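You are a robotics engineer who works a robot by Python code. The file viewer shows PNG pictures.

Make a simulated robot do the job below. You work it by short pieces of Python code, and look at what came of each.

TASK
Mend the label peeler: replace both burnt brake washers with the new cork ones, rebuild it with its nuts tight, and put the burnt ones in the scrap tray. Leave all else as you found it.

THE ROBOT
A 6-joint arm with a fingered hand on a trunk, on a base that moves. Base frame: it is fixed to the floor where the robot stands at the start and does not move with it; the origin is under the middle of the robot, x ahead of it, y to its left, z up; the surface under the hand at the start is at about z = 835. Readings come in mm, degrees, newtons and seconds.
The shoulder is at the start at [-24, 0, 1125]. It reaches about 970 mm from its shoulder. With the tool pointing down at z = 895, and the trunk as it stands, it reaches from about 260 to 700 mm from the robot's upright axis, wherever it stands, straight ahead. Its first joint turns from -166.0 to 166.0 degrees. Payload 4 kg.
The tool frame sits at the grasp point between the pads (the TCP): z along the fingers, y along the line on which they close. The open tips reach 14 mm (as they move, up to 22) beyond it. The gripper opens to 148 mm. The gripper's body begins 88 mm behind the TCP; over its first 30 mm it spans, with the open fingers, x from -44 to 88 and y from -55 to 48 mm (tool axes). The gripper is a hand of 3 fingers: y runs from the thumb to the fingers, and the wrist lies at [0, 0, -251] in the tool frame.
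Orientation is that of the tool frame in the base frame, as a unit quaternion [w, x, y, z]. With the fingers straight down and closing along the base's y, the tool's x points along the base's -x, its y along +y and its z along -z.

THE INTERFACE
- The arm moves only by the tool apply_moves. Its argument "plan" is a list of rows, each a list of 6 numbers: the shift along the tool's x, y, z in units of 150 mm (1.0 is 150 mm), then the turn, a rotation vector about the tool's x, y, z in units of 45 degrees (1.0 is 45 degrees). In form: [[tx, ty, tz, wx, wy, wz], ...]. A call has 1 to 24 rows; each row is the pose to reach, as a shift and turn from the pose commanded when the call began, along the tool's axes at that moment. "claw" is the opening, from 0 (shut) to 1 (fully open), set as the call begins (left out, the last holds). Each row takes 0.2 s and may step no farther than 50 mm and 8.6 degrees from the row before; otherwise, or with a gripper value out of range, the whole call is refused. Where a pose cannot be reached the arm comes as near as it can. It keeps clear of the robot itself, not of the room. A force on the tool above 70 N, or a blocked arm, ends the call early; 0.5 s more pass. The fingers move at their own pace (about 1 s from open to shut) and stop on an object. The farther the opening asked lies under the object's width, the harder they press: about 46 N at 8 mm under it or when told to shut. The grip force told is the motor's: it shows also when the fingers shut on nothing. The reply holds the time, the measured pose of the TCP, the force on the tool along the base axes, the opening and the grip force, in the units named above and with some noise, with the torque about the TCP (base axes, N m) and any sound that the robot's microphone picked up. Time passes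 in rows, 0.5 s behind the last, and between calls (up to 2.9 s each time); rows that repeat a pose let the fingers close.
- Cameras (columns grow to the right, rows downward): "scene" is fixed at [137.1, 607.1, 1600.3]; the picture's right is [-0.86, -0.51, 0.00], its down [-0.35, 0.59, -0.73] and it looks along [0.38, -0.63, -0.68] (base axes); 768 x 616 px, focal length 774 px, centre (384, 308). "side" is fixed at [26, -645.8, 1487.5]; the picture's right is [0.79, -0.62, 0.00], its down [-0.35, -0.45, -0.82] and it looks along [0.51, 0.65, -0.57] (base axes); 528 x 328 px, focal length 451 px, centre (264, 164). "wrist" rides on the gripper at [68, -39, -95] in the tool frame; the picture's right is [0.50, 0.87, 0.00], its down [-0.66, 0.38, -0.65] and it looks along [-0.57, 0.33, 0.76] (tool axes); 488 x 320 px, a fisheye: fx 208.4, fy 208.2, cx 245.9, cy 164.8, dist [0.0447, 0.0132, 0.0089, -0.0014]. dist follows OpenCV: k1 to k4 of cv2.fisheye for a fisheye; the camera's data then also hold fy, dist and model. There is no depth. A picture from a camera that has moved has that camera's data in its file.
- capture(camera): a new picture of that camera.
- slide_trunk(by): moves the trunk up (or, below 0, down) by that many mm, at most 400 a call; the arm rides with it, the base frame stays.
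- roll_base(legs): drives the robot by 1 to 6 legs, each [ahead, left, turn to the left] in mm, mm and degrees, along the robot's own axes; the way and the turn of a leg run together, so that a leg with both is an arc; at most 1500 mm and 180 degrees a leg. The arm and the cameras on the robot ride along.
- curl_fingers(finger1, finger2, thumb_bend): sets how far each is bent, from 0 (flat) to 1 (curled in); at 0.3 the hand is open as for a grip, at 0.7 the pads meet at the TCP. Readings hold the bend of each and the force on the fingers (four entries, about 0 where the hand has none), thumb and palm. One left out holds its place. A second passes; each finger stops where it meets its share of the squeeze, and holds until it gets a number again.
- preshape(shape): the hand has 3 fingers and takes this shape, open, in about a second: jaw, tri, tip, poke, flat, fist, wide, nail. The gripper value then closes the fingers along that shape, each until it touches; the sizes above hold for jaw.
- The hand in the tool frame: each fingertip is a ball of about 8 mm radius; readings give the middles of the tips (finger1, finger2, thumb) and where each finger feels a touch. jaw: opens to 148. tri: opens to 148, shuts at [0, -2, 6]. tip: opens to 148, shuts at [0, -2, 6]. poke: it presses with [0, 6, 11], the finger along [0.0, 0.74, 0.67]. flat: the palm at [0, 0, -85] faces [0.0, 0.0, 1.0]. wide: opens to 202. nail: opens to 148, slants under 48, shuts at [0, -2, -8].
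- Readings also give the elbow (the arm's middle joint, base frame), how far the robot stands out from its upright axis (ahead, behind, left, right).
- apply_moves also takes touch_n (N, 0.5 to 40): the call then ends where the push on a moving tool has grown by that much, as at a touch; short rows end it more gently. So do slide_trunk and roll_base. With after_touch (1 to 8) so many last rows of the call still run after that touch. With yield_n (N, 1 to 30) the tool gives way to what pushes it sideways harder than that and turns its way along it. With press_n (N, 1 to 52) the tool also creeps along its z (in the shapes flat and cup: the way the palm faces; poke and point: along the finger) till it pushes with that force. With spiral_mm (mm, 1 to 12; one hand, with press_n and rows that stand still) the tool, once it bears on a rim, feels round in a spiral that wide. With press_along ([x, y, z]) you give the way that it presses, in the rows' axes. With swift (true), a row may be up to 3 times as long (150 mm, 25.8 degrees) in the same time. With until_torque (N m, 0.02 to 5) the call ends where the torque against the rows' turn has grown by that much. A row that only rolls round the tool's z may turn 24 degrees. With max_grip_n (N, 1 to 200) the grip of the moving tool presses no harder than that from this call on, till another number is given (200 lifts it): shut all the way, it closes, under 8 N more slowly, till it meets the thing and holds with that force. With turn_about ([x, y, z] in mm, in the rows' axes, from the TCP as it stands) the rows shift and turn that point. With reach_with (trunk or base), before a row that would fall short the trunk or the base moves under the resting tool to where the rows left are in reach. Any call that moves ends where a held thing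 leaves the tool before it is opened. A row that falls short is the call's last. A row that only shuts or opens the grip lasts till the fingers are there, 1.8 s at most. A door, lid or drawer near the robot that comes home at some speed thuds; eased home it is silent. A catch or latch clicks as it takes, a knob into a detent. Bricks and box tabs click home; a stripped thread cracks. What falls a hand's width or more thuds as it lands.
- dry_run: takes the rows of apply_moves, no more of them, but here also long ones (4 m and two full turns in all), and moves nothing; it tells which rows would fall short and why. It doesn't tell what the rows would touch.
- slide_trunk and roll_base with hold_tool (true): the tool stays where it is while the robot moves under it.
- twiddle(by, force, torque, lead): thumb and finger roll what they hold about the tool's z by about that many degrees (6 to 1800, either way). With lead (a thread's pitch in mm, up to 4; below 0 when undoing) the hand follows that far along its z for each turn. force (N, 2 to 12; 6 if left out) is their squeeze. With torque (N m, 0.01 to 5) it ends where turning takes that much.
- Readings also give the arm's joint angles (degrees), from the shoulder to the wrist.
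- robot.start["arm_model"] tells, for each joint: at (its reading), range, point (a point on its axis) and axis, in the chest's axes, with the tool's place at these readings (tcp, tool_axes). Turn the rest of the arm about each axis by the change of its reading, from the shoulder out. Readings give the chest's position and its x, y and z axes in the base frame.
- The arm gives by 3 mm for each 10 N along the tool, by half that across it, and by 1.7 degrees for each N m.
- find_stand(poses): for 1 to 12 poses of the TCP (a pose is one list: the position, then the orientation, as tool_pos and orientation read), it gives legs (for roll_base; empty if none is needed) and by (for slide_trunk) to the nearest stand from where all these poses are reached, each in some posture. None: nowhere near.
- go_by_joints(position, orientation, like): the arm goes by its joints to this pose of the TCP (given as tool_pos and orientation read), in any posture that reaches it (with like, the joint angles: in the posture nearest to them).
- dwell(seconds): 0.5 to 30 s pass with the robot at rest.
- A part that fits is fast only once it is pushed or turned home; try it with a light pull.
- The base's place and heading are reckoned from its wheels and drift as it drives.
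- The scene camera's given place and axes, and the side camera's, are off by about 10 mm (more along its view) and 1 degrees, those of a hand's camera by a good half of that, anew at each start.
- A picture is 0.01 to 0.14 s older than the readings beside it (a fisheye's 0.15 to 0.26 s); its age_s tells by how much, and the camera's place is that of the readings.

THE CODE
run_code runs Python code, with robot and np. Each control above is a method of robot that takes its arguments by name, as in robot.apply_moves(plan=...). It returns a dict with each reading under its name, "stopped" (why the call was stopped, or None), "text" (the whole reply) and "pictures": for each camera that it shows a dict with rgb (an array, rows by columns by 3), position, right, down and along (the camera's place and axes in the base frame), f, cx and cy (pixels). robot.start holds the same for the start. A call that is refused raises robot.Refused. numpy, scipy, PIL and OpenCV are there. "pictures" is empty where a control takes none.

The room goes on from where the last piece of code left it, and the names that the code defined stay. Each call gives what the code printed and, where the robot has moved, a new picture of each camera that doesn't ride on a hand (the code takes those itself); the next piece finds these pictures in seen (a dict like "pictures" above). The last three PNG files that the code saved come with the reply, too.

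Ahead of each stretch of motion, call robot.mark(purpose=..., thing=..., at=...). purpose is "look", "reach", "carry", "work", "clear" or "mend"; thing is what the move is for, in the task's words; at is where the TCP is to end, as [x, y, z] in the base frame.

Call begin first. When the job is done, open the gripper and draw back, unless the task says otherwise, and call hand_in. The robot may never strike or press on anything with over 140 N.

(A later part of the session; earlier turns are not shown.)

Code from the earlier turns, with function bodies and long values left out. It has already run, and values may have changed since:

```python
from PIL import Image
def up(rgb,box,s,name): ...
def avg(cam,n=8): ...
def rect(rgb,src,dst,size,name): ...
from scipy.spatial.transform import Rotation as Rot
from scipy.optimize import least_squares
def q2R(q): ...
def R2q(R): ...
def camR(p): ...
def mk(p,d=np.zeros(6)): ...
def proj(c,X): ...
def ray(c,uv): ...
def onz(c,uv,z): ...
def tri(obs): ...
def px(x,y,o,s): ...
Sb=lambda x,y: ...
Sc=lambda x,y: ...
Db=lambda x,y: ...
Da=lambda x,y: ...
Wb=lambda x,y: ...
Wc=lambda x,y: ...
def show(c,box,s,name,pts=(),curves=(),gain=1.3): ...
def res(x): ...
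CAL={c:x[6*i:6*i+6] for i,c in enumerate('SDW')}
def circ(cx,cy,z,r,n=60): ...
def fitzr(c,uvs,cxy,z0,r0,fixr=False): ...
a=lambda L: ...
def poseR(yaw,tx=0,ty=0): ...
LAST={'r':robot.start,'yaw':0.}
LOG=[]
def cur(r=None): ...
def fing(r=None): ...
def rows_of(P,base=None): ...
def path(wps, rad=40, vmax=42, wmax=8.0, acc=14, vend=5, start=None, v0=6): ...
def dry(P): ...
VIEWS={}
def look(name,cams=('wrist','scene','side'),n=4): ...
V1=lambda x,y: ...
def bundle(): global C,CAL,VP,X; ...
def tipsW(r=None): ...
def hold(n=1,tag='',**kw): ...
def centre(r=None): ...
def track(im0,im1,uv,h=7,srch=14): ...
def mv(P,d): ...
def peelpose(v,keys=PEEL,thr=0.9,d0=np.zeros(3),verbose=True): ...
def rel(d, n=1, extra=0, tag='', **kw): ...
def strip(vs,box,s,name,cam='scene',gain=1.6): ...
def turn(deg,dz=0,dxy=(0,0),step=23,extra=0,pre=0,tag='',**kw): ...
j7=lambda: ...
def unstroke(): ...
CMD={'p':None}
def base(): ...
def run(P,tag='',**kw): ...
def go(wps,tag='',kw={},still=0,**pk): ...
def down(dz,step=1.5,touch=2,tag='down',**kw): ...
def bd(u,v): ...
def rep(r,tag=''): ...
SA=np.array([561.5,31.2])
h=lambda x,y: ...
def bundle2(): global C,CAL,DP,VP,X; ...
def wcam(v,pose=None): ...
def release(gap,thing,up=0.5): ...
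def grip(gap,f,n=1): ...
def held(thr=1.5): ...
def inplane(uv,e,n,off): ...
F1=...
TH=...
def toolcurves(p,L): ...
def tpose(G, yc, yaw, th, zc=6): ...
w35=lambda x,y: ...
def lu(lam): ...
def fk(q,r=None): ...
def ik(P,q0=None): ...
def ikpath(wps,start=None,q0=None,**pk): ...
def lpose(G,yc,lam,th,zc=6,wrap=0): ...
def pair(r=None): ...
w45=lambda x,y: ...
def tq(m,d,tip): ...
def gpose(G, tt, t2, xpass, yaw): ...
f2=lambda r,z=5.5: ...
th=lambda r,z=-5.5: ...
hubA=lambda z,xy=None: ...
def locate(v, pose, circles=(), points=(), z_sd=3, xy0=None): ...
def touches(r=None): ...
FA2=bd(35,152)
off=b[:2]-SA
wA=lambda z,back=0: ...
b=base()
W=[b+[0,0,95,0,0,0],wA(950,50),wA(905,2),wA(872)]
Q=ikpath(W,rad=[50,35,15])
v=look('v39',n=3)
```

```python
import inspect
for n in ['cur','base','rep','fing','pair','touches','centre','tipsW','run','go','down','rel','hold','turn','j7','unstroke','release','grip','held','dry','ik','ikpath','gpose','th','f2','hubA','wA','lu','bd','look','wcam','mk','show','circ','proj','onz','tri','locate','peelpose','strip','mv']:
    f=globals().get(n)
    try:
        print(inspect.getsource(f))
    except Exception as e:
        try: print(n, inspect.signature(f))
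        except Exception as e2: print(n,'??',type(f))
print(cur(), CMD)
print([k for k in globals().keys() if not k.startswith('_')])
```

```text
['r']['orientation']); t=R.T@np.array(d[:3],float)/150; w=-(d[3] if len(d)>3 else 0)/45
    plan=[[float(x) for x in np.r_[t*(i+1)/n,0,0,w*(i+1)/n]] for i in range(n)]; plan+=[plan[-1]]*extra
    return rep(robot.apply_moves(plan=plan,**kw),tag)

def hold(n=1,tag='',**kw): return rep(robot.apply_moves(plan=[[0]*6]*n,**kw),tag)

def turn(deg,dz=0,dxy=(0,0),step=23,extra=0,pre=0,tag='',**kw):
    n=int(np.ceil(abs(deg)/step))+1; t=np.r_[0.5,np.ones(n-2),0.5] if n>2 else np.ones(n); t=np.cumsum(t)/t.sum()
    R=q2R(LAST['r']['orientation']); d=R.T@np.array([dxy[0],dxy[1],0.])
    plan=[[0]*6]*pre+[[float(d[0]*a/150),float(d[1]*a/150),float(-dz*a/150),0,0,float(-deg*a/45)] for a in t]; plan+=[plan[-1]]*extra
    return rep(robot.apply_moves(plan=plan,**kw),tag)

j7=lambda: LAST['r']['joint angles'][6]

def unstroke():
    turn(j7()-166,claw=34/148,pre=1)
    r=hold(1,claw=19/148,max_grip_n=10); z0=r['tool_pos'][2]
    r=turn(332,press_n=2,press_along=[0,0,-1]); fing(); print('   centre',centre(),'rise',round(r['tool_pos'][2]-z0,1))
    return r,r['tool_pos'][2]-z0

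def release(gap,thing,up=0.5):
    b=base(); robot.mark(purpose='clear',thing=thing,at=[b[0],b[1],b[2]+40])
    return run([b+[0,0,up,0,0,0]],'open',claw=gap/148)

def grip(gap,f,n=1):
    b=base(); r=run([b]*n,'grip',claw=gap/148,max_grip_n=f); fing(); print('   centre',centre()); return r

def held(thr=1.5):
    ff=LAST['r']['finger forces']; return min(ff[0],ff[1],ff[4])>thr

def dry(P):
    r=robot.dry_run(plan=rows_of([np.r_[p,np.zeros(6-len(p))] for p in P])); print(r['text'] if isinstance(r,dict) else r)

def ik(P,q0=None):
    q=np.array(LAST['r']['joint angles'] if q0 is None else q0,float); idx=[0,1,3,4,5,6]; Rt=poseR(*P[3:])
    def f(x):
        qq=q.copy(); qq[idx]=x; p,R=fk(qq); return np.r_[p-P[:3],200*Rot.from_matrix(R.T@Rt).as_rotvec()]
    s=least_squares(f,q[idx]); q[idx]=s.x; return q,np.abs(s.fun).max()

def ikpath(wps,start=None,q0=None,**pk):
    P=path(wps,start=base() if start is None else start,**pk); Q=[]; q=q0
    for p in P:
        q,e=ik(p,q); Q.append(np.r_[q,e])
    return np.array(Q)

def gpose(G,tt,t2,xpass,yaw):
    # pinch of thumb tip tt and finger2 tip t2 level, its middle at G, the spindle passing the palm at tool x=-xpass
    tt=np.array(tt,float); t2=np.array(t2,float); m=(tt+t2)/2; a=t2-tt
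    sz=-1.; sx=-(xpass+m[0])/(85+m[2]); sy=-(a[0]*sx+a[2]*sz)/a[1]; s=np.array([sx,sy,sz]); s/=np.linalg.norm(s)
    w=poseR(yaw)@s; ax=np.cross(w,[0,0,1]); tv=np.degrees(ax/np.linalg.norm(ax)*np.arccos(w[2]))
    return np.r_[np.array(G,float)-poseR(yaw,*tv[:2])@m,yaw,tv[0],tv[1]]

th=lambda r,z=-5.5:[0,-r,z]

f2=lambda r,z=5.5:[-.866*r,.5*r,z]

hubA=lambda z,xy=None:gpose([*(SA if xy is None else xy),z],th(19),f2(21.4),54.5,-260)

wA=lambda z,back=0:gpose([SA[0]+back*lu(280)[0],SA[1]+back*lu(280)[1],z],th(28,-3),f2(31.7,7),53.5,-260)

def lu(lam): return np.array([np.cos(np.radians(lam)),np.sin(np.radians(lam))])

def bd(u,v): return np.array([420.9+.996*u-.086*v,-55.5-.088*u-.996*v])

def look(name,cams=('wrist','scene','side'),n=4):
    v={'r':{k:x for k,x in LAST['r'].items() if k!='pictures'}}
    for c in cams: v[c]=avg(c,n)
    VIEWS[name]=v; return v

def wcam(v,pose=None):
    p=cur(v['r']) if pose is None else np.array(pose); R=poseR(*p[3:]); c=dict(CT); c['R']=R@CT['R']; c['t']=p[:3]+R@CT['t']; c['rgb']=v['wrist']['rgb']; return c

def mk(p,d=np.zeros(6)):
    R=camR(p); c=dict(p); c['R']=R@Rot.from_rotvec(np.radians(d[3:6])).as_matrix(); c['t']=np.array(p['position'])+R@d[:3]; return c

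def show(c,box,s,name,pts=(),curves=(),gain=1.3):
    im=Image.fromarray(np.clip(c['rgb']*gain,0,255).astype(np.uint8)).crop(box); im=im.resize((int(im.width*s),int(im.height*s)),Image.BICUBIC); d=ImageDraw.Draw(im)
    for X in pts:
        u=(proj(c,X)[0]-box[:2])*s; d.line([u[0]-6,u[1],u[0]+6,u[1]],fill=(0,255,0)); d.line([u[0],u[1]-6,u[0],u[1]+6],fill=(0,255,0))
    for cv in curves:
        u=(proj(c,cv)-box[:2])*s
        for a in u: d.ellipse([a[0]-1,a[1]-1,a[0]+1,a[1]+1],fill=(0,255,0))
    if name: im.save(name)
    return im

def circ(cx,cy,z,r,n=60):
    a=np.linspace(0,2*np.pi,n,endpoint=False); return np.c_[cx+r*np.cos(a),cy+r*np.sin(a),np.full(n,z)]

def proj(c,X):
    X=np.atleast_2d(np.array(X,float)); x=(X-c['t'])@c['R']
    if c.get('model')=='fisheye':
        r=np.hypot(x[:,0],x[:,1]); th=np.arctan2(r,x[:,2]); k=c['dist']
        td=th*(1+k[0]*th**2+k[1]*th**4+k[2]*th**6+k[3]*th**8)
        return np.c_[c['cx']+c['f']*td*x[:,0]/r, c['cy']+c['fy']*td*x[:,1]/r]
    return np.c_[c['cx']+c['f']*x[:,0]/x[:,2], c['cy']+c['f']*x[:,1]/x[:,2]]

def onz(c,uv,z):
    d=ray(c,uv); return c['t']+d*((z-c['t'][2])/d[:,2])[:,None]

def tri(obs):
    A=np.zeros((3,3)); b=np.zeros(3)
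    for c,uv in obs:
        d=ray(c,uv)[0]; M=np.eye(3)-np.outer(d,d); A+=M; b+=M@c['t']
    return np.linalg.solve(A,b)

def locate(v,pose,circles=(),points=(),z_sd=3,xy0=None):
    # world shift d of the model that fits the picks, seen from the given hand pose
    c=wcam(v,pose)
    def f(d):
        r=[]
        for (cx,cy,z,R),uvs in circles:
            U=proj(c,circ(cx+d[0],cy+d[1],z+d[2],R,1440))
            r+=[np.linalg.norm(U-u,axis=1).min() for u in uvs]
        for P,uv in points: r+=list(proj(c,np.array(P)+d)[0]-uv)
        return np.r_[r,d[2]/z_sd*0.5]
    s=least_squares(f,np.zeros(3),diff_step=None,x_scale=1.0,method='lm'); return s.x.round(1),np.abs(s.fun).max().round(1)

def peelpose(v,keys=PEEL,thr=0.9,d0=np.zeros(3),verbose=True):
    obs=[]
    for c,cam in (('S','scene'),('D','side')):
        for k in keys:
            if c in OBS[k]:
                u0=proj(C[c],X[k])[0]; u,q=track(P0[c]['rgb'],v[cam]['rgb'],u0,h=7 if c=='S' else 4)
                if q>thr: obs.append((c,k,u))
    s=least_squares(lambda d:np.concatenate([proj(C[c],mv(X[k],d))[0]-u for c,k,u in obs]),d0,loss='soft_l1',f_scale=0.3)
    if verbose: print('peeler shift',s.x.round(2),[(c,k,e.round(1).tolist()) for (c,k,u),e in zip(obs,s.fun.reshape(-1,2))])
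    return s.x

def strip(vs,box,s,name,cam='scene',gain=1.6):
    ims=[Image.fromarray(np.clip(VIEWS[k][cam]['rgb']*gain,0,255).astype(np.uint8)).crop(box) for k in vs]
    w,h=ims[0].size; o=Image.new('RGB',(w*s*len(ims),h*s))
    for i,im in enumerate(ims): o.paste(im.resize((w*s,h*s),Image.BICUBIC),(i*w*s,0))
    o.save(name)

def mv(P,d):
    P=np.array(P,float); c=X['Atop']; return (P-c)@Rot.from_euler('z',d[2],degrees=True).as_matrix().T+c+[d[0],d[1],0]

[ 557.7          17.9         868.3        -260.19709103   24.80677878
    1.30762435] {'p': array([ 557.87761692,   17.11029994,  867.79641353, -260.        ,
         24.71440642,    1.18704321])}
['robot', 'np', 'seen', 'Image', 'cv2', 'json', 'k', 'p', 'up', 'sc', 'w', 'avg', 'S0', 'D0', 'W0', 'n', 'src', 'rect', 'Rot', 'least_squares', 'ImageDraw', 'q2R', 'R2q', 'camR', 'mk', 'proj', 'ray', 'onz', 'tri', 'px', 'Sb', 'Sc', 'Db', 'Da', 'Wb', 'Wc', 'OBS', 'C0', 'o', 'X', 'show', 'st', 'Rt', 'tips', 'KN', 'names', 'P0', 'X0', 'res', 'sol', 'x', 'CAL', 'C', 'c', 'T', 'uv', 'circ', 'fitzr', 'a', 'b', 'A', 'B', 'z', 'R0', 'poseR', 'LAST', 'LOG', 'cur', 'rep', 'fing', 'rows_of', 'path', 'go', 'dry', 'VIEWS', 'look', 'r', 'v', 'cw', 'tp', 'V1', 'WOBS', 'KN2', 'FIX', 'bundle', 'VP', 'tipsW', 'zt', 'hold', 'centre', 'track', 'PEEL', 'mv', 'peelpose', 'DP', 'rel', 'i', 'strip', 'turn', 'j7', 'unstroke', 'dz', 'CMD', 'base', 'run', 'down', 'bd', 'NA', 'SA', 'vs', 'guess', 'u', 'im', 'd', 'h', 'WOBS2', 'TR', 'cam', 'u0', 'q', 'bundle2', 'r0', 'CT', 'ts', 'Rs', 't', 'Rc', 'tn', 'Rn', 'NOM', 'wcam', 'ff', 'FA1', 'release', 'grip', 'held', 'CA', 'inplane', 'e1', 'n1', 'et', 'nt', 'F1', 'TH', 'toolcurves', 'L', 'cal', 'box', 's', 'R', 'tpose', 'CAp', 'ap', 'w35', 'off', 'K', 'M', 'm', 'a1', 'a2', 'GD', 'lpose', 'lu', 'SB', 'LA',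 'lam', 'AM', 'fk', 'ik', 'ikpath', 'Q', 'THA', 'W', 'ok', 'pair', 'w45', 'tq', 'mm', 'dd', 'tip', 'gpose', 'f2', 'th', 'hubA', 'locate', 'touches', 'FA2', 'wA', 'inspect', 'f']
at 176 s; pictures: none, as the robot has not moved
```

```python
v=look('a0'); c=wcam(v)
show(c,(120,60,400,300),4,'w.png',curves=[circ(*SA,858,20),circ(*SA,849.7,20)],gain=1.3)
Image.fromarray(np.clip(v['scene']['rgb']*1.3,0,255).astype(np.uint8)).save('s.png')
print(LAST['r']['text'])
```

```text
clock: 176.1
tool_pos: [557.7, 17.9, 868.3]
orientation: [-0.157, 0.747, -0.629, -0.147]
contact_force: [-0.4, -1.0, -0.9]
torque: [0.0, 0.03, -0.03]
finger_gap: 35.2
finger_force: 0.1
shape: fingers
bend: [0.78, 0.54, 0.51]
finger forces: [0.0, 0.0, 0.0, 0.0, 0.0, 0.1]
fingertips: [[16.5, 8.6, -32.0], [-33.1, 18.8, 6.1], [-0.1, -31.4, -6.8]]
joint angles: [8.6, 46.5, 0.0, 81.5, 31.9, 54.4, 140.7]
elbow: [297.8, -45.6, 1313.9]
joints allow a turn about the tool's z of: [30.0, -310.0]
trunk travel left (down, up): [-275.0, 42.0]
robot x, y, heading: [3.9, -1.7, -0.2]
stands out: [637.0, 278.0, 355.0, 260.0]
chest position: [-53.0, -0.2, 1129.2]
chest axes: [[0.9912, 0.0, -0.1322], [0.0, 1.0, 0.0], [0.1322, 0.0, 0.9912]]
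at 176 s; pictures: w.png, s.png
```

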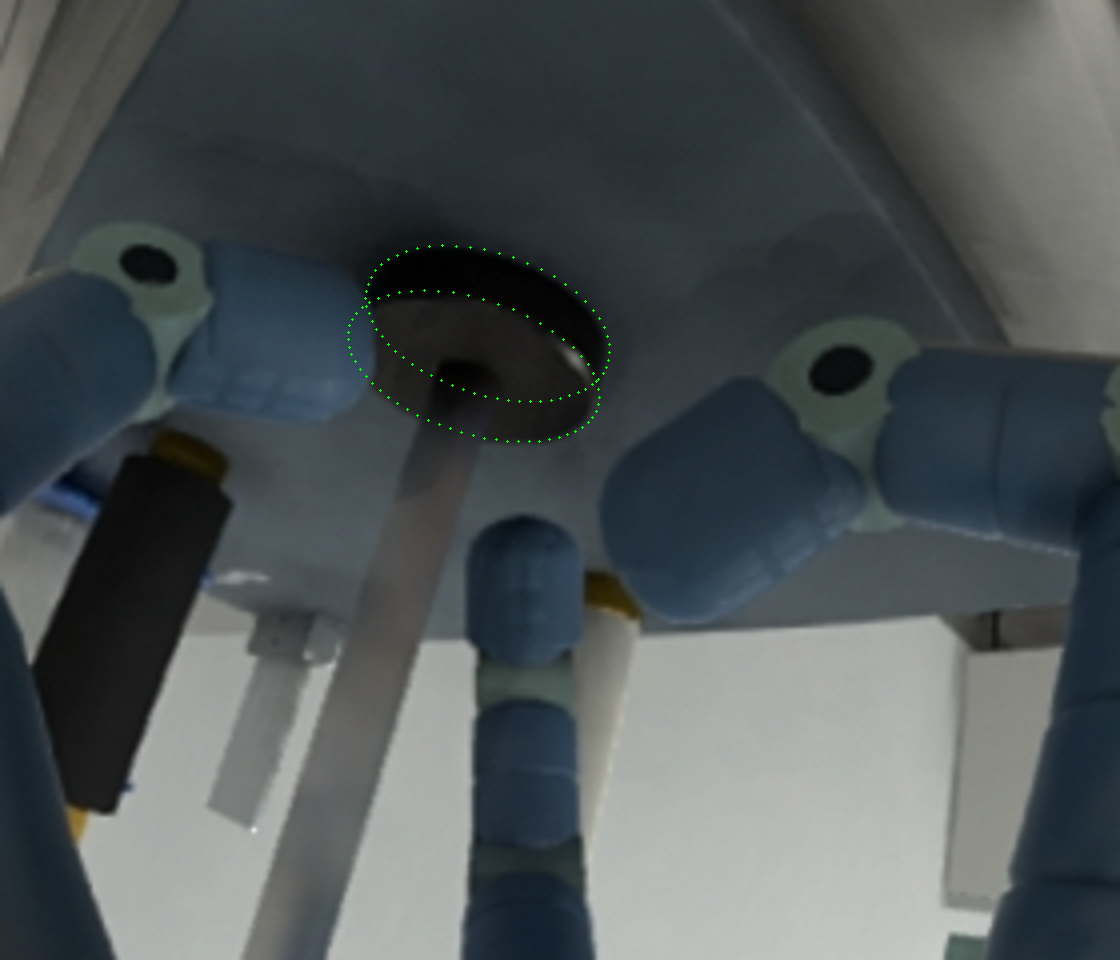

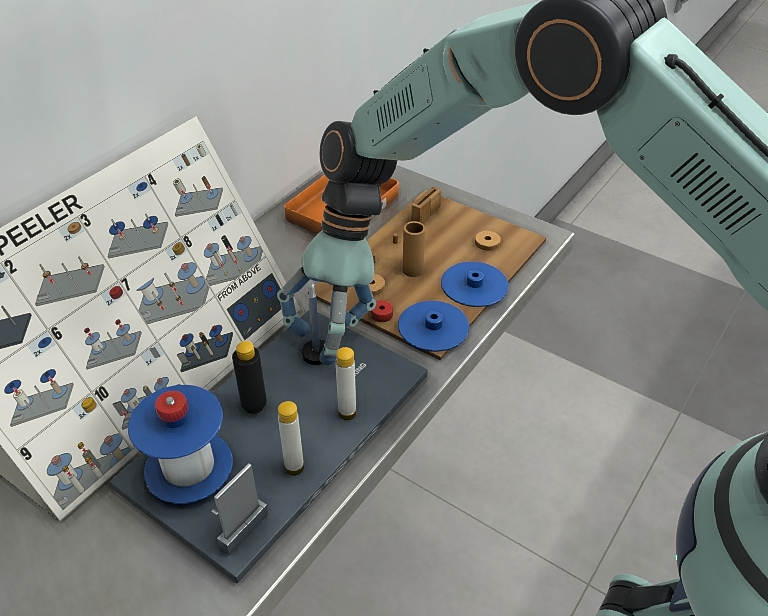

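```python
print(tipsW().round(1)); pair()
b=base(); tgt=wA(858.0)
robot.mark(purpose='reach',thing='burnt brake washer',at=[float(x) for x in tgt[:3]])
zs=[868,864.5,862,860.5,859.3,858.3,857.4]
r=run([wA(z) for z in zs],'down',touch_n=2)
pair(); touches(); print(tipsW().round(1))
v=look('a1'); c=wcam(v)
show(c,(120,60,400,300),4,'w.png',curves=[circ(*SA,858,20),circ(*SA,849.7,20)],gain=1.5)
```

```text
[[552.7 -11.6 890. ]
 [533.6  47.  875.6]
 [588.8  20.1 876.1]]
   pair: r2 38.1 rt 31.4 span 61.4 yc 17.5 side 2.8 z 6.1 -6.8 mid [561.2  33.6 875.9] dz -0.4 ff [0.0, 0.0, 0.0, 0.0, 0.0, 0.1] touch None
down t 177.7 pose [558.7, 17.5, 852.7, -260.2, 24.8, 1.3] F [0.0, 0.3, 0.7] T [0.02, -0.01, -0.01] gap 35.2 grip 0.1 stop None 
   pair: r2 38.1 rt 31.4 span 61.4 yc 17.5 side 2.8 z 6.1 -6.8 mid [562.2  33.2 860.3] dz -0.4 ff [0.1, 0.4, 0.0, 0.0, 0.0, 0.0] touch [None, [-29.3, 23.2, 14.9], None]
    f2 touch world [530.6  46.2 850.2] rel tip [-3.9 -0.4 -9.8]
[[553.7 -12.  874.4]
 [534.6  46.6 860. ]
 [589.8  19.7 860.5]]
at 178 s; pictures: scene, side, w.png
```

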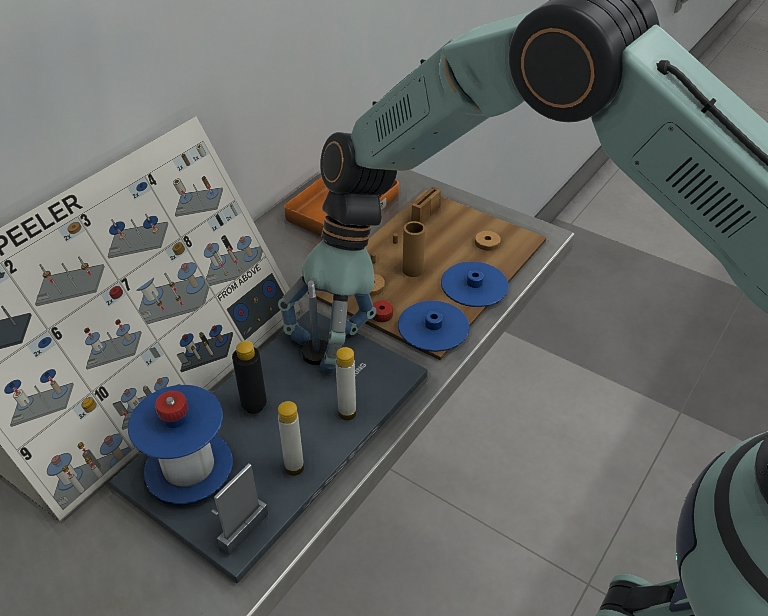

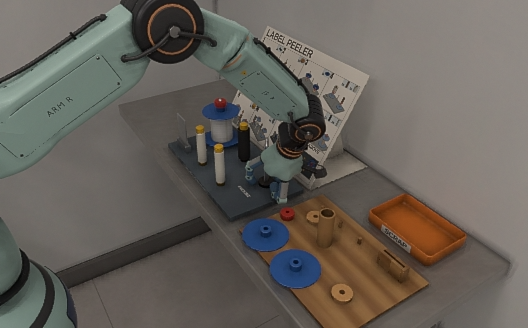

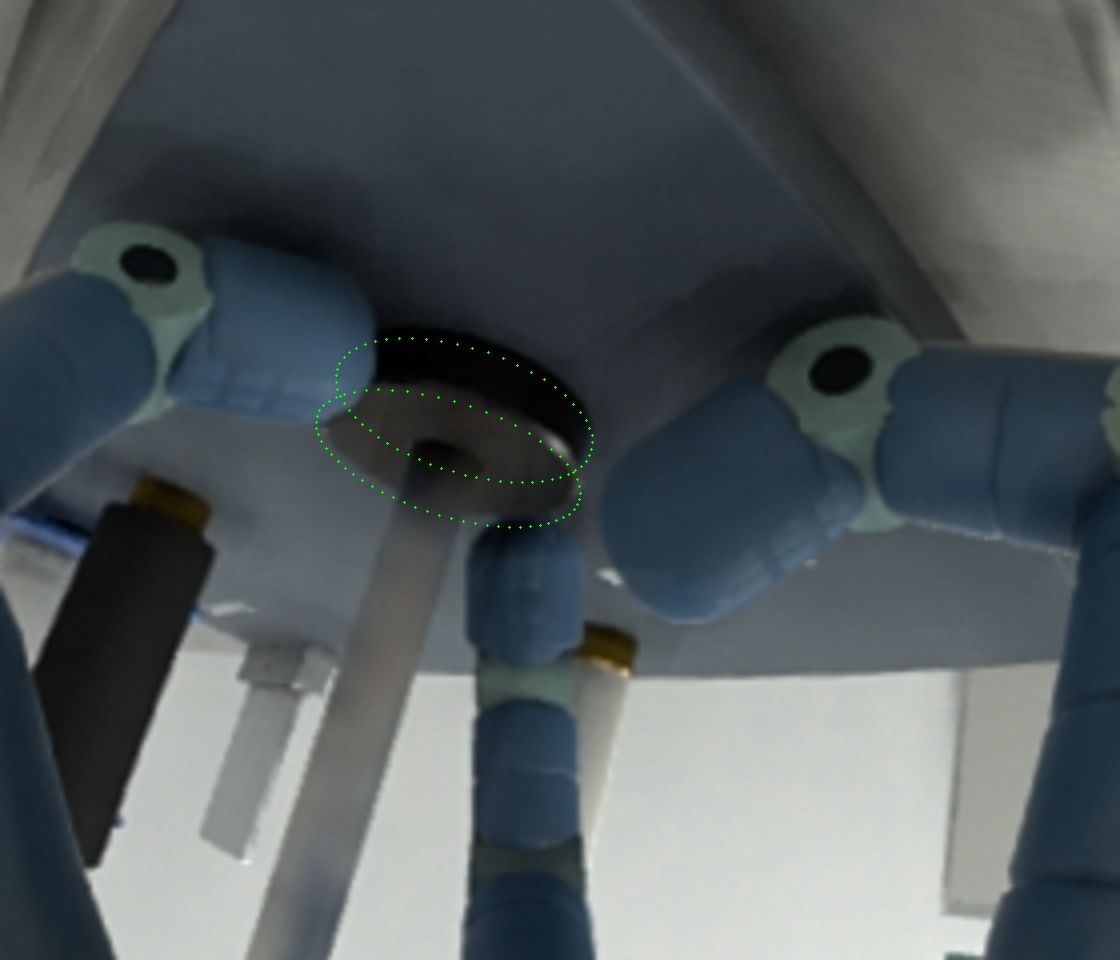

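```python
R=q2R(LAST['r']['orientation']); print('f2 closing dir',(R@[.866,-.5,0]).round(2),'thumb closing dir',(R@[0,1,0]).round(2))
b=base(); robot.mark(purpose='reach',thing='burnt brake washer',at=[float(x) for x in b[:3]+[0,0,1]])
r=run([b+[0,0,1.2,0,0,0]],'up')
r=rep(robot.curl_fingers(finger2=0.605,thumb_bend=0.548),'curl'); pair(); touches(); fing()
v=look('a2'); c=wcam(v)
show(c,(120,60,400,300),4,'w.png',curves=[circ(*SA,858,20),circ(*SA,849.7,20)],gain=1.5)
```

```text
f2 closing dir [ 0.64 -0.69 -0.34] thumb closing dir [-0.99 -0.16 -0.05]
up t 178.0 pose [558.7, 15.6, 854.7, -260.2, 24.8, 1.3] F [-0.3, -0.2, -0.2] T [0.02, 0.01, 0.02] gap 35.2 grip 0.0 stop None 
curl t 179.1 pose [558.5, 16.0, 855.6, -260.4, 25.0, 1.4] F [0.5, 1.0, 3.1] T [0.1, 0.07, -0.02] gap 30.6 grip 2.3 stop None {'mean force': [0.31, 0.24, 1.5]}
   pair: r2 32.4 rt 26.4 span 53.2 yc 14.6 side 2.7 z 7.0 -7.6 mid [561.1  29.2 862. ] dz -3.6 ff [0.1, 3.7, 0.0, 0.1, 1.5, 0.0] touch [None, [-26.1, 17.6, 16.0], [-5.8, -21.2, -0.3]]
    f2 touch world [536.5  43.3 851.2] rel tip [-1.  2. -9.]
    th touch world [578.5  24.4 859.3] rel tip [-6.2  7.4 -4.5]
   bend [0.78, 0.57, 0.54] ff [0.1, 3.7, 0.0, 0.1, 1.5, 0.0] tips [[16.5, 8.6, -32.0], [-27.9, 16.5, 7.0], [-0.1, -26.4, -7.6]] j [8.6, 47.9, 0.0, 81.0, 32.4, 53.7, 140.0]
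at 179 s; pictures: scene, side, w.png
```

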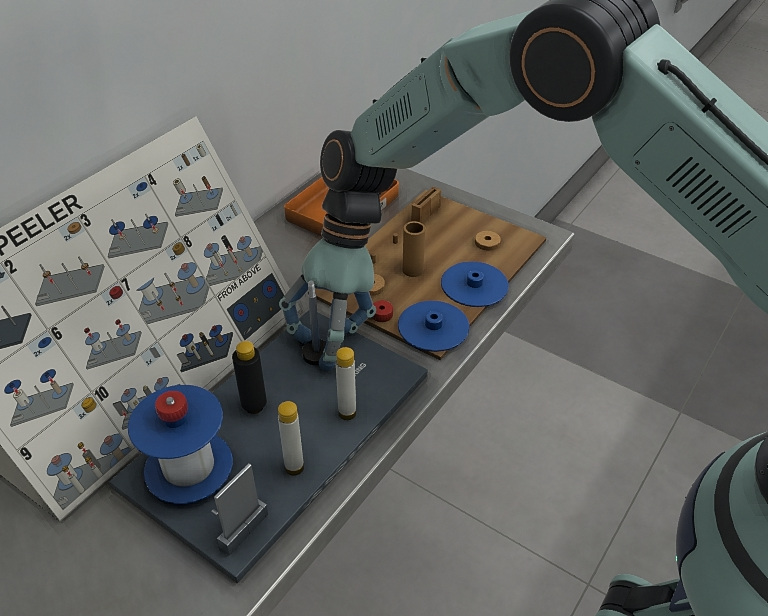

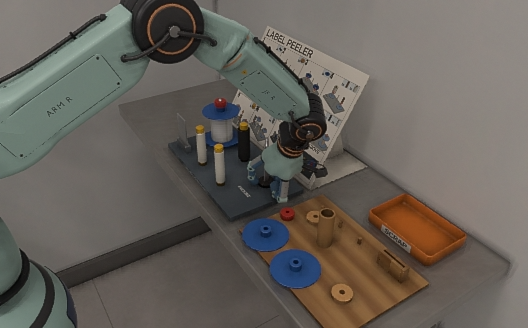

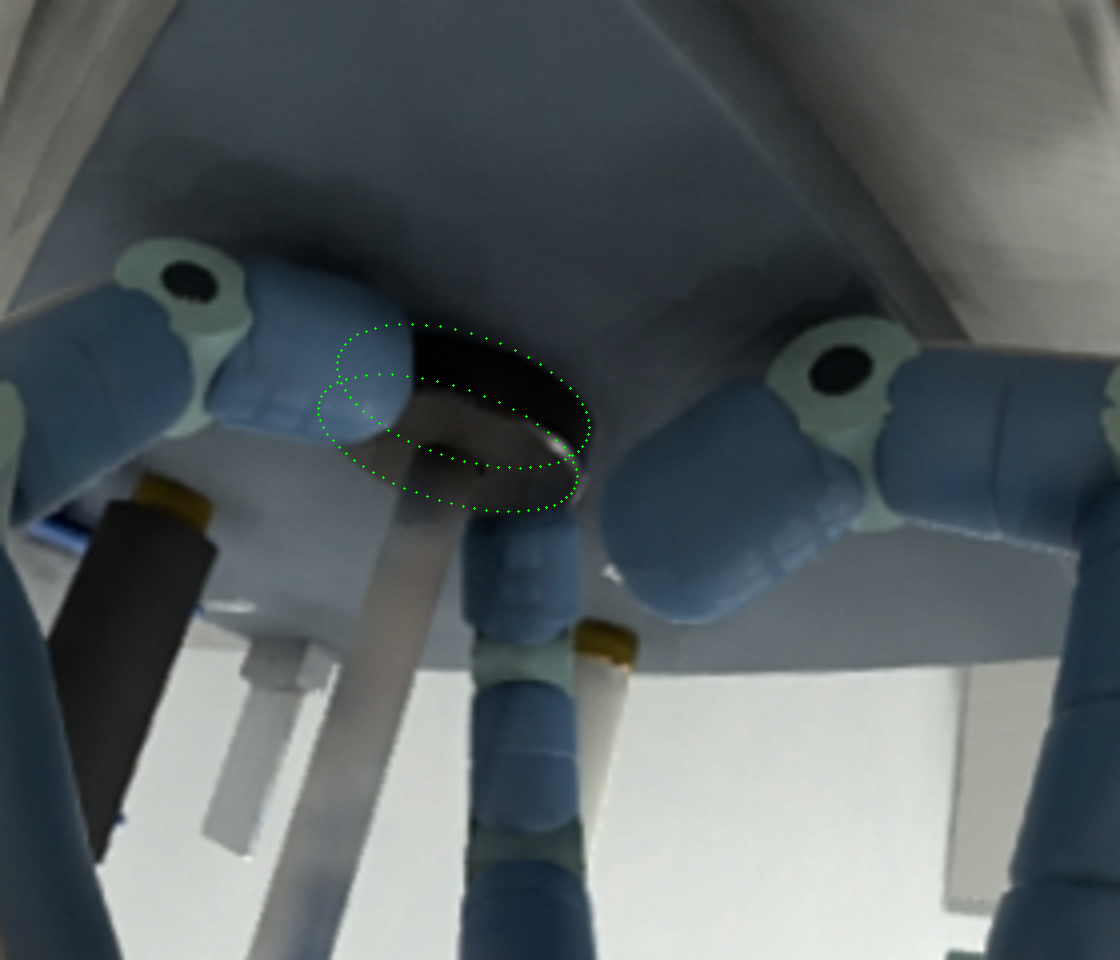

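```python
def tiltabout(b,pt,axis,deg,shift=(0,0,0)):
    Rr=Rot.from_rotvec(np.radians(deg)*np.array(axis)/np.linalg.norm(axis)).as_matrix()
    R=Rr@poseR(*b[3:]); p=np.array(pt)+Rr@(b[:3]-pt)+shift
    s=least_squares(lambda x:Rot.from_matrix(poseR(*x).T@R).as_rotvec(),b[3:]); return np.r_[p,s.x]
b=base(); Rb=poseR(*b[3:]); tt=np.array(LAST['r']['fingertips']); TW=b[:3]+tt@Rb.T
a=TW[2]-TW[1]; ax=np.cross([0,0,1],a)
nb=tiltabout(b,TW[1],ax,3.2,(0.4,0.6,0.8)); print(b.round(1),nb.round(1)); print(TW.round(1),(nb[:3]+tt@poseR(*nb[3:]).T).round(1))
r=run([(b+nb)/2,nb],'level'); pair(); touches()
r=rep(robot.curl_fingers(finger2=0.607),'curl'); pair(); touches(); fing()
v=look('a3'); c=wcam(v)
show(c,(120,60,400,300),4,'w.png',curves=[circ(*SA,858,20),circ(*SA,849.7,20)],gain=1.5)
```

```text
[ 557.9   17.1  854.4 -260.    24.7    1.2] [ 558.    17.8  853.5 -260.6   26.2    3.9]
[[552.8 -12.4 876.2]
 [536.8  42.3 858.8]
 [584.   18.3 862.7]] [[554.1 -12.2 874.7]
 [537.2  42.9 859.6]
 [584.6  18.8 860.6]]
level t 180.0 pose [559.0, 18.8, 854.7, -260.8, 26.3, 3.8] F [4.9, -1.4, 2.3] T [0.05, 0.04, -0.07] gap 28.9 grip 5.8 stop None 
   pair: r2 31.6 rt 24.3 span 51.8 yc 13.2 side 3.5 z 7.3 -8.6 mid [560.7  30.7 861.2] dz -2.5 ff [0.1, 3.7, 0.0, 0.0, 7.7, 0.1] touch [None, [-24.1, 13.5, 9.3], [-5.1, -18.1, -1.7]]
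    f2 touch world [541.6  42.1 857.1] rel tip [ 3.8 -0.8 -2.9]
    th touch world [576.2  25.4 858.6] rel tip [-7.3  6.8 -3.8]
curl t 180.9 pose [558.8, 18.4, 854.6, -261.1, 26.4, 3.6] F [4.1, -0.4, 0.5] T [0.01, 0.02, -0.04] gap 28.9 grip 8.0 stop None {'mean force': [4.86, -0.27, 1.51]}
   pair: r2 32.0 rt 24.3 span 51.2 yc 14.3 side 3.1 z 7.1 -8.6 mid [561.3  31.  861.5] dz -1.8 ff [0.0, 5.5, 0.0, 0.1, 9.9, 0.1] touch [None, [-25.8, 11.1, 6.5], [-4.5, -18.7, -1.2]]
    f2 touch world [543.8  42.4 860.2] rel tip [ 4.6 -1.6 -0.4]
    th touch world [576.7  24.7 857.8] rel tip [-6.6  6.6 -4.6]
   bend [0.78, 0.57, 0.54] ff [0.0, 5.5, 0.0, 0.1, 9.9, 0.1] tips [[16.5, 8.6, -32.0], [-28.0, 15.4, 7.1], [0.2, -24.3, -8.6]] j [8.9, 49.7, 0.0, 77.7, 31.9, 57.7, 141.8]
at 181 s; pictures: scene, side, w.png
```

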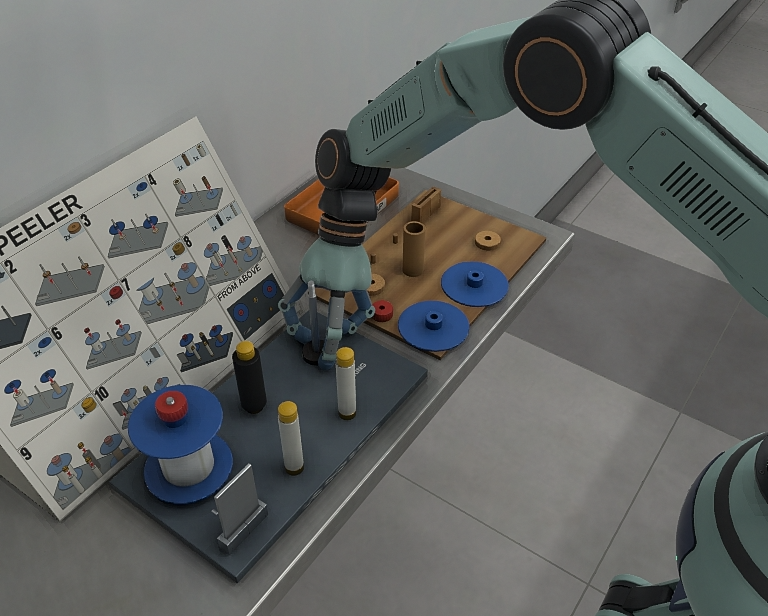

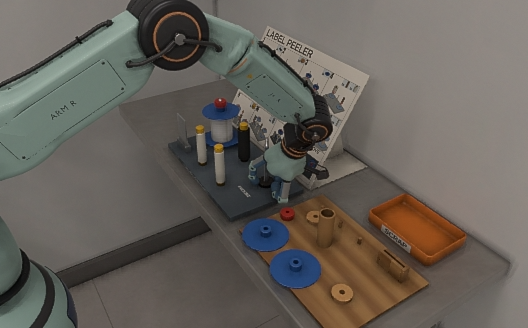

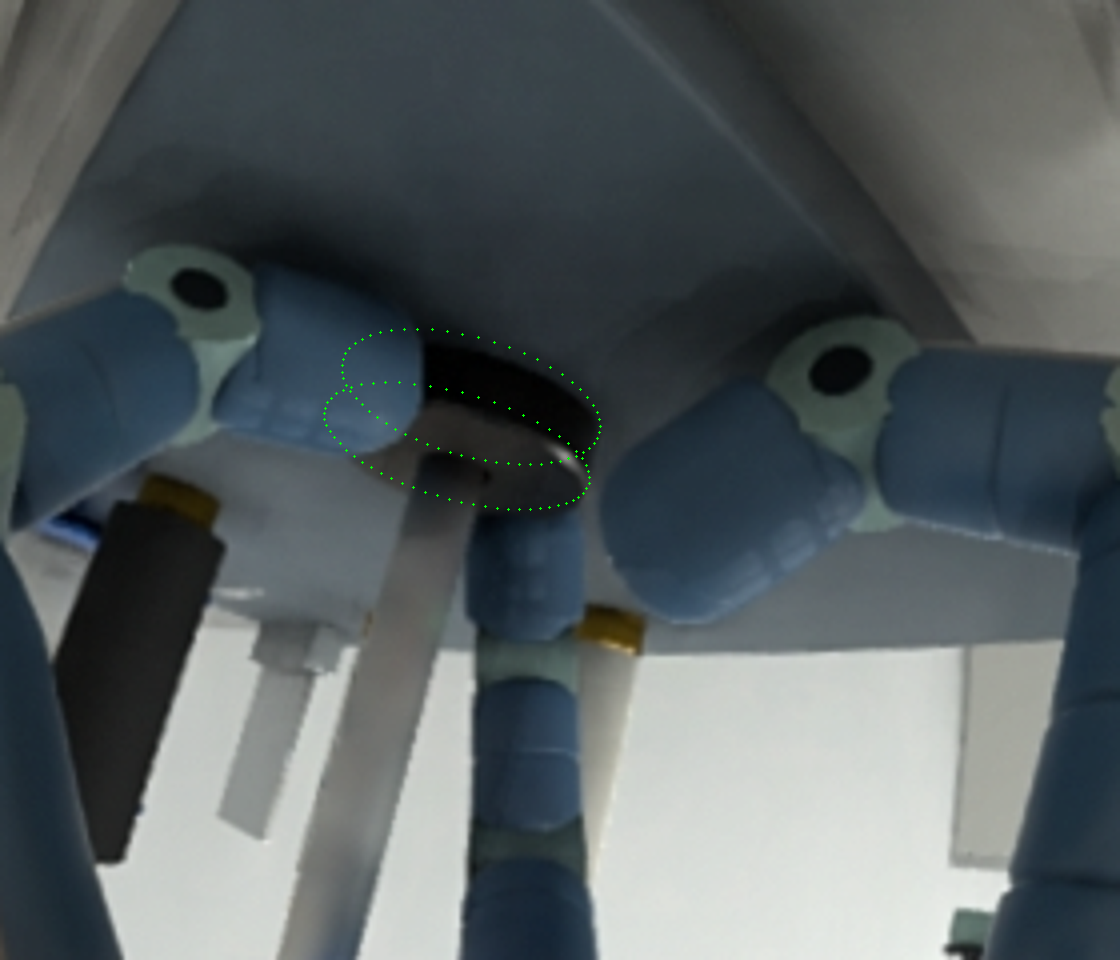

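```python
b=base(); robot.mark(purpose='carry',thing='burnt brake washer',at=[*[float(x) for x in bd(135,200)],855.0])
s=np.array([1.0,0,0,0,0,0])
r=run([b+s*0.7+[0,0,1.5,0,0,0],b+s+[0,0,5,0,0,0],b+s+[0,0,11,0,0,0],b+s+[0,0,18,0,0,0]],'lift'); pair(); touches()
v=look('a4'); c=wcam(v)
show(c,(120,60,400,300),4,'w.png',curves=[circ(*SA,876,20),circ(*SA,867.7,20)],gain=1.5)
```

```text
lift t 182.2 pose [561.0, 16.7, 872.6, -261.2, 26.3, 3.7] F [5.6, -1.6, 2.4] T [0.07, 0.01, -0.05] gap 27.8 grip 5.6 stop None 
   pair: r2 29.4 rt 22.8 span 46.9 yc 14.0 side 2.4 z 5.3 -10.0 mid [564.1  28.2 880.7] dz -2.3 ff [0.1, 2.9, 0.0, 0.0, 7.3, 0.1] touch [None, [-24.9, 9.0, 12.9], [-5.8, -17.9, -2.7]]
    f2 touch world [547.8  43.  872.1] rel tip [ 3.7  2.6 -7.4]
    th touch world [578.1  23.4 877.7] rel tip [-6.1  7.3 -4.1]
at 182 s; pictures: scene, side, w.png
```

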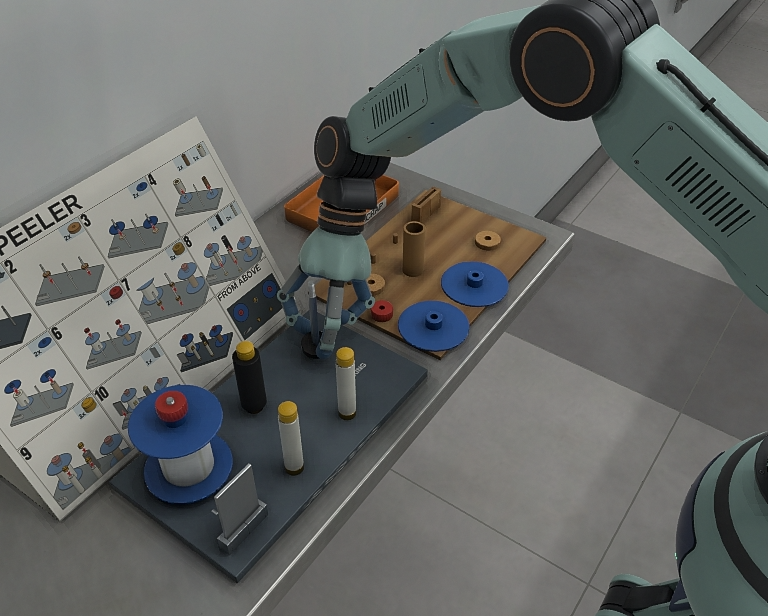

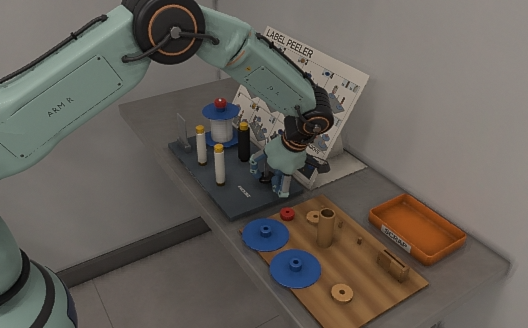

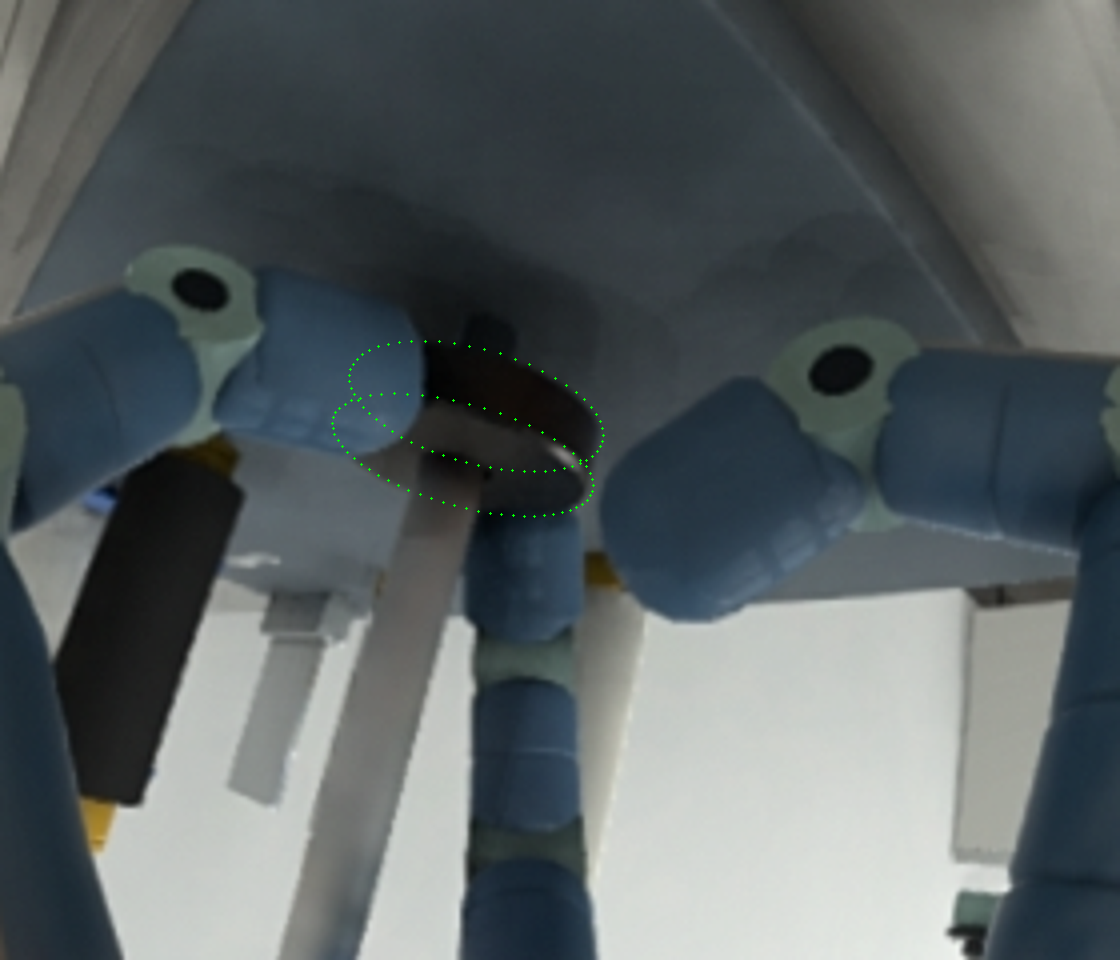

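```python
b=base()
s=np.array([1.5,-0.4,0,0,0,0])
r=run([b+s*0.7+[0,0,5,0,0,0],b+s+[0,0,16,0,0,0],b+s+[0,0,32,0,0,0],b+s+[0,0,48,0,0,0],b+s+[0,0,60,0,0,0],b+s+[0,0,66,0,0,0]],'lift'); pair(); touches(); fing()
v=look('a5'); c=wcam(v)
show(c,(120,60,400,300),4,'w.png',curves=[circ(*SA,876+66,20),circ(*SA,867.7+66,20)],gain=1.5)
print(base().round(1), bd(135,200), bd(135,265))
```

```text
lift t 182.9 pose [558.4, 17.7, 871.4, -261.0, 26.3, 3.7] F [0.0, 0.1, 0.3] T [-0.02, 0.01, 0.01] gap 30.7 grip 0.1 stop stopped in row 2: the held thing left the tool; the commanded pose is now the measured one {'stopped in row 2': 'the held thing left the tool; the commanded pose is now the measured one'}
   pair: r2 26.2 rt 24.8 span 46.3 yc 12.2 side 0.9 z 5.8 -6.1 mid [562.1  28.2 876.5] dz -1.1 ff [0.1, 0.1, 0.1, 0.0, 0.0, 0.0] touch None
   bend [0.78, 0.6, 0.55] ff [0.1, 0.1, 0.1, 0.0, 0.0, 0.0] tips [[16.5, 8.6, -32.0], [-22.1, 14.1, 5.8], [0.0, -24.8, -6.1]] j [8.8, 48.0, 0.0, 78.3, 31.4, 58.8, 142.5]
[ 558.4   17.7  871.4 -261.    26.3    3.7] [ 538.16 -266.58] [ 532.57 -331.32]
at 183 s; pictures: scene, side, w.png
```

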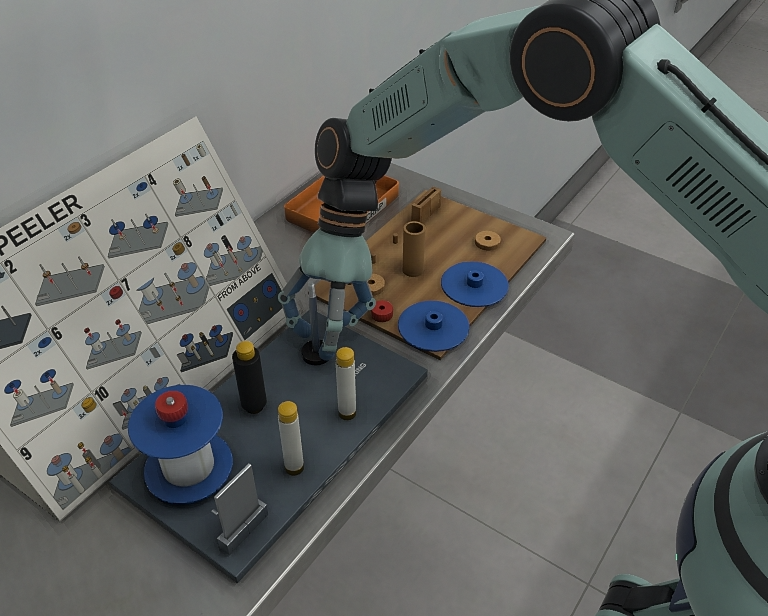

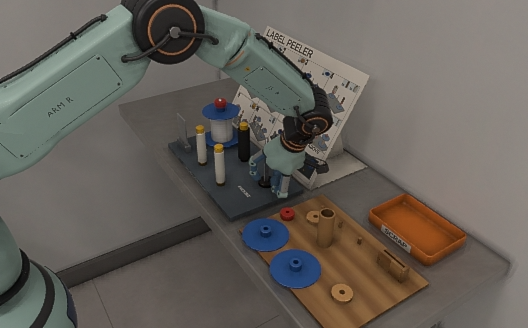

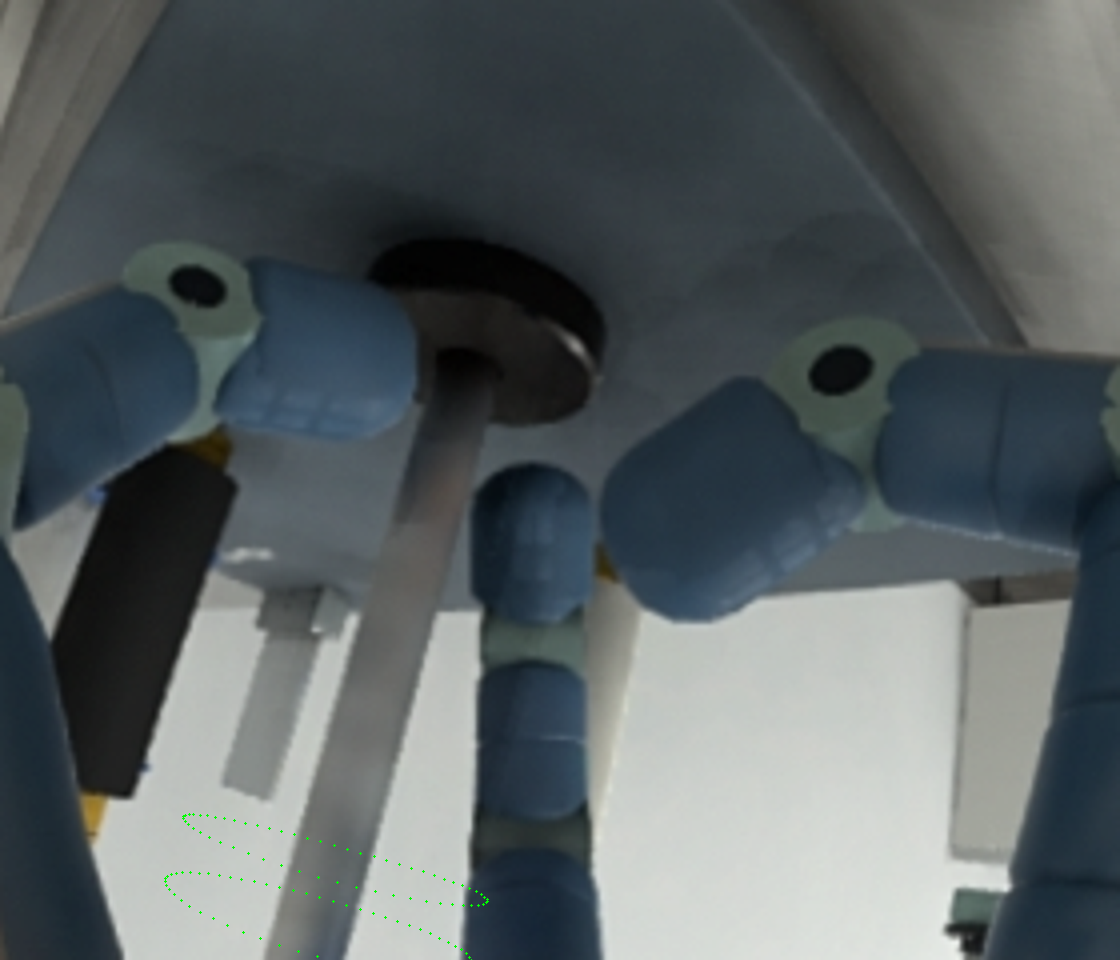

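```python
v=VIEWS['a5']; c=wcam(v)
show(c,(190,100,300,200),10,'w.png',curves=[circ(*SA,858.5,20),circ(*SA,850.2,20),circ(*SA,858.5,5.3,20)],gain=2.2)
print(F1,TH)
for r in LOG[-7:]: print(r['tool_pos'],r['bend'],r['fingertips'],r.get('touch'),r['finger forces'])
show(c,(0,0,488,320),2.5,'w2.png',gain=1.6)
```

```text
{'148': ((425.3333333333333, 161.66666666666666), (402.3333333333333, 104.33333333333333)), '63': ((405.0, 162.0), (348.0, 121.66666666666667)), '26': ((369.6666666666667, 167.0), (313.6666666666667, 133.0)), '15': ((355.75, 169.5), (298.25, 139.0)), '50': ((394.57142857142856, 162.28571428571428), (337.14285714285717, 124.28571428571429))} {'148': ((82.0, 161.33333333333334), (100.0, 104.0)), '63': ((95.66666666666667, 161.0), (167.0, 132.33333333333334)), '26': ((131.33333333333334, 164.0), (200.66666666666666, 144.0)), '15': ((145.25, 167.75), (212.0, 149.0)), 'c65': ((133.42857142857144, 165.71428571428572), (208.57142857142858, 152.28571428571428)), 'c83': ((170.57142857142856, 176.57142857142858), (235.14285714285714, 161.42857142857142)), 'c100': ((200.85714285714286, 191.42857142857142), (272.8571428571429, 198.28571428571428))}
[558.7, 17.5, 852.7] [0.78, 0.54, 0.51] [[16.5, 8.6, -32.0], [-33.1, 18.8, 6.1], [-0.1, -31.4, -6.8]] [None, [-29.3, 23.2, 14.9], None] [0.1, 0.4, 0.0, 0.0, 0.0, 0.0]
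[558.7, 15.6, 854.7] [0.78, 0.54, 0.51] [[16.5, 8.6, -32.0], [-33.1, 18.8, 6.1], [-0.1, -31.4, -6.8]] None [0.0, 0.1, 0.0, 0.0, 0.0, 0.0]
[558.5, 16.0, 855.6] [0.78, 0.57, 0.54] [[16.5, 8.6, -32.0], [-27.9, 16.5, 7.0], [-0.1, -26.4, -7.6]] [None, [-26.1, 17.6, 16.0], [-5.8, -21.2, -0.3]] [0.1, 3.7, 0.0, 0.1, 1.5, 0.0]
[559.0, 18.8, 854.7] [0.78, 0.57, 0.54] [[16.5, 8.6, -32.0], [-26.6, 17.1, 7.3], [0.2, -24.3, -8.6]] [None, [-24.1, 13.5, 9.3], [-5.1, -18.1, -1.7]] [0.1, 3.7, 0.0, 0.0, 7.7, 0.1]
[558.8, 18.4, 854.6] [0.78, 0.57, 0.54] [[16.5, 8.6, -32.0], [-28.0, 15.4, 7.1], [0.2, -24.3, -8.6]] [None, [-25.8, 11.1, 6.5], [-4.5, -18.7, -1.2]] [0.0, 5.5, 0.0, 0.1, 9.9, 0.1]
[561.0, 16.7, 872.6] [0.78, 0.59, 0.55] [[16.5, 8.6, -32.0], [-26.4, 13.0, 5.3], [-0.3, -22.8, -10.0]] [None, [-24.9, 9.0, 12.9], [-5.8, -17.9, -2.7]] [0.1, 2.9, 0.0, 0.0, 7.3, 0.1]
[558.4, 17.7, 871.4] [0.78, 0.6, 0.55] [[16.5, 8.6, -32.0], [-22.1, 14.1, 5.8], [0.0, -24.8, -6.1]] None [0.1, 0.1, 0.1, 0.0, 0.0, 0.0]
at 183 s; pictures: w.png, w2.png
```

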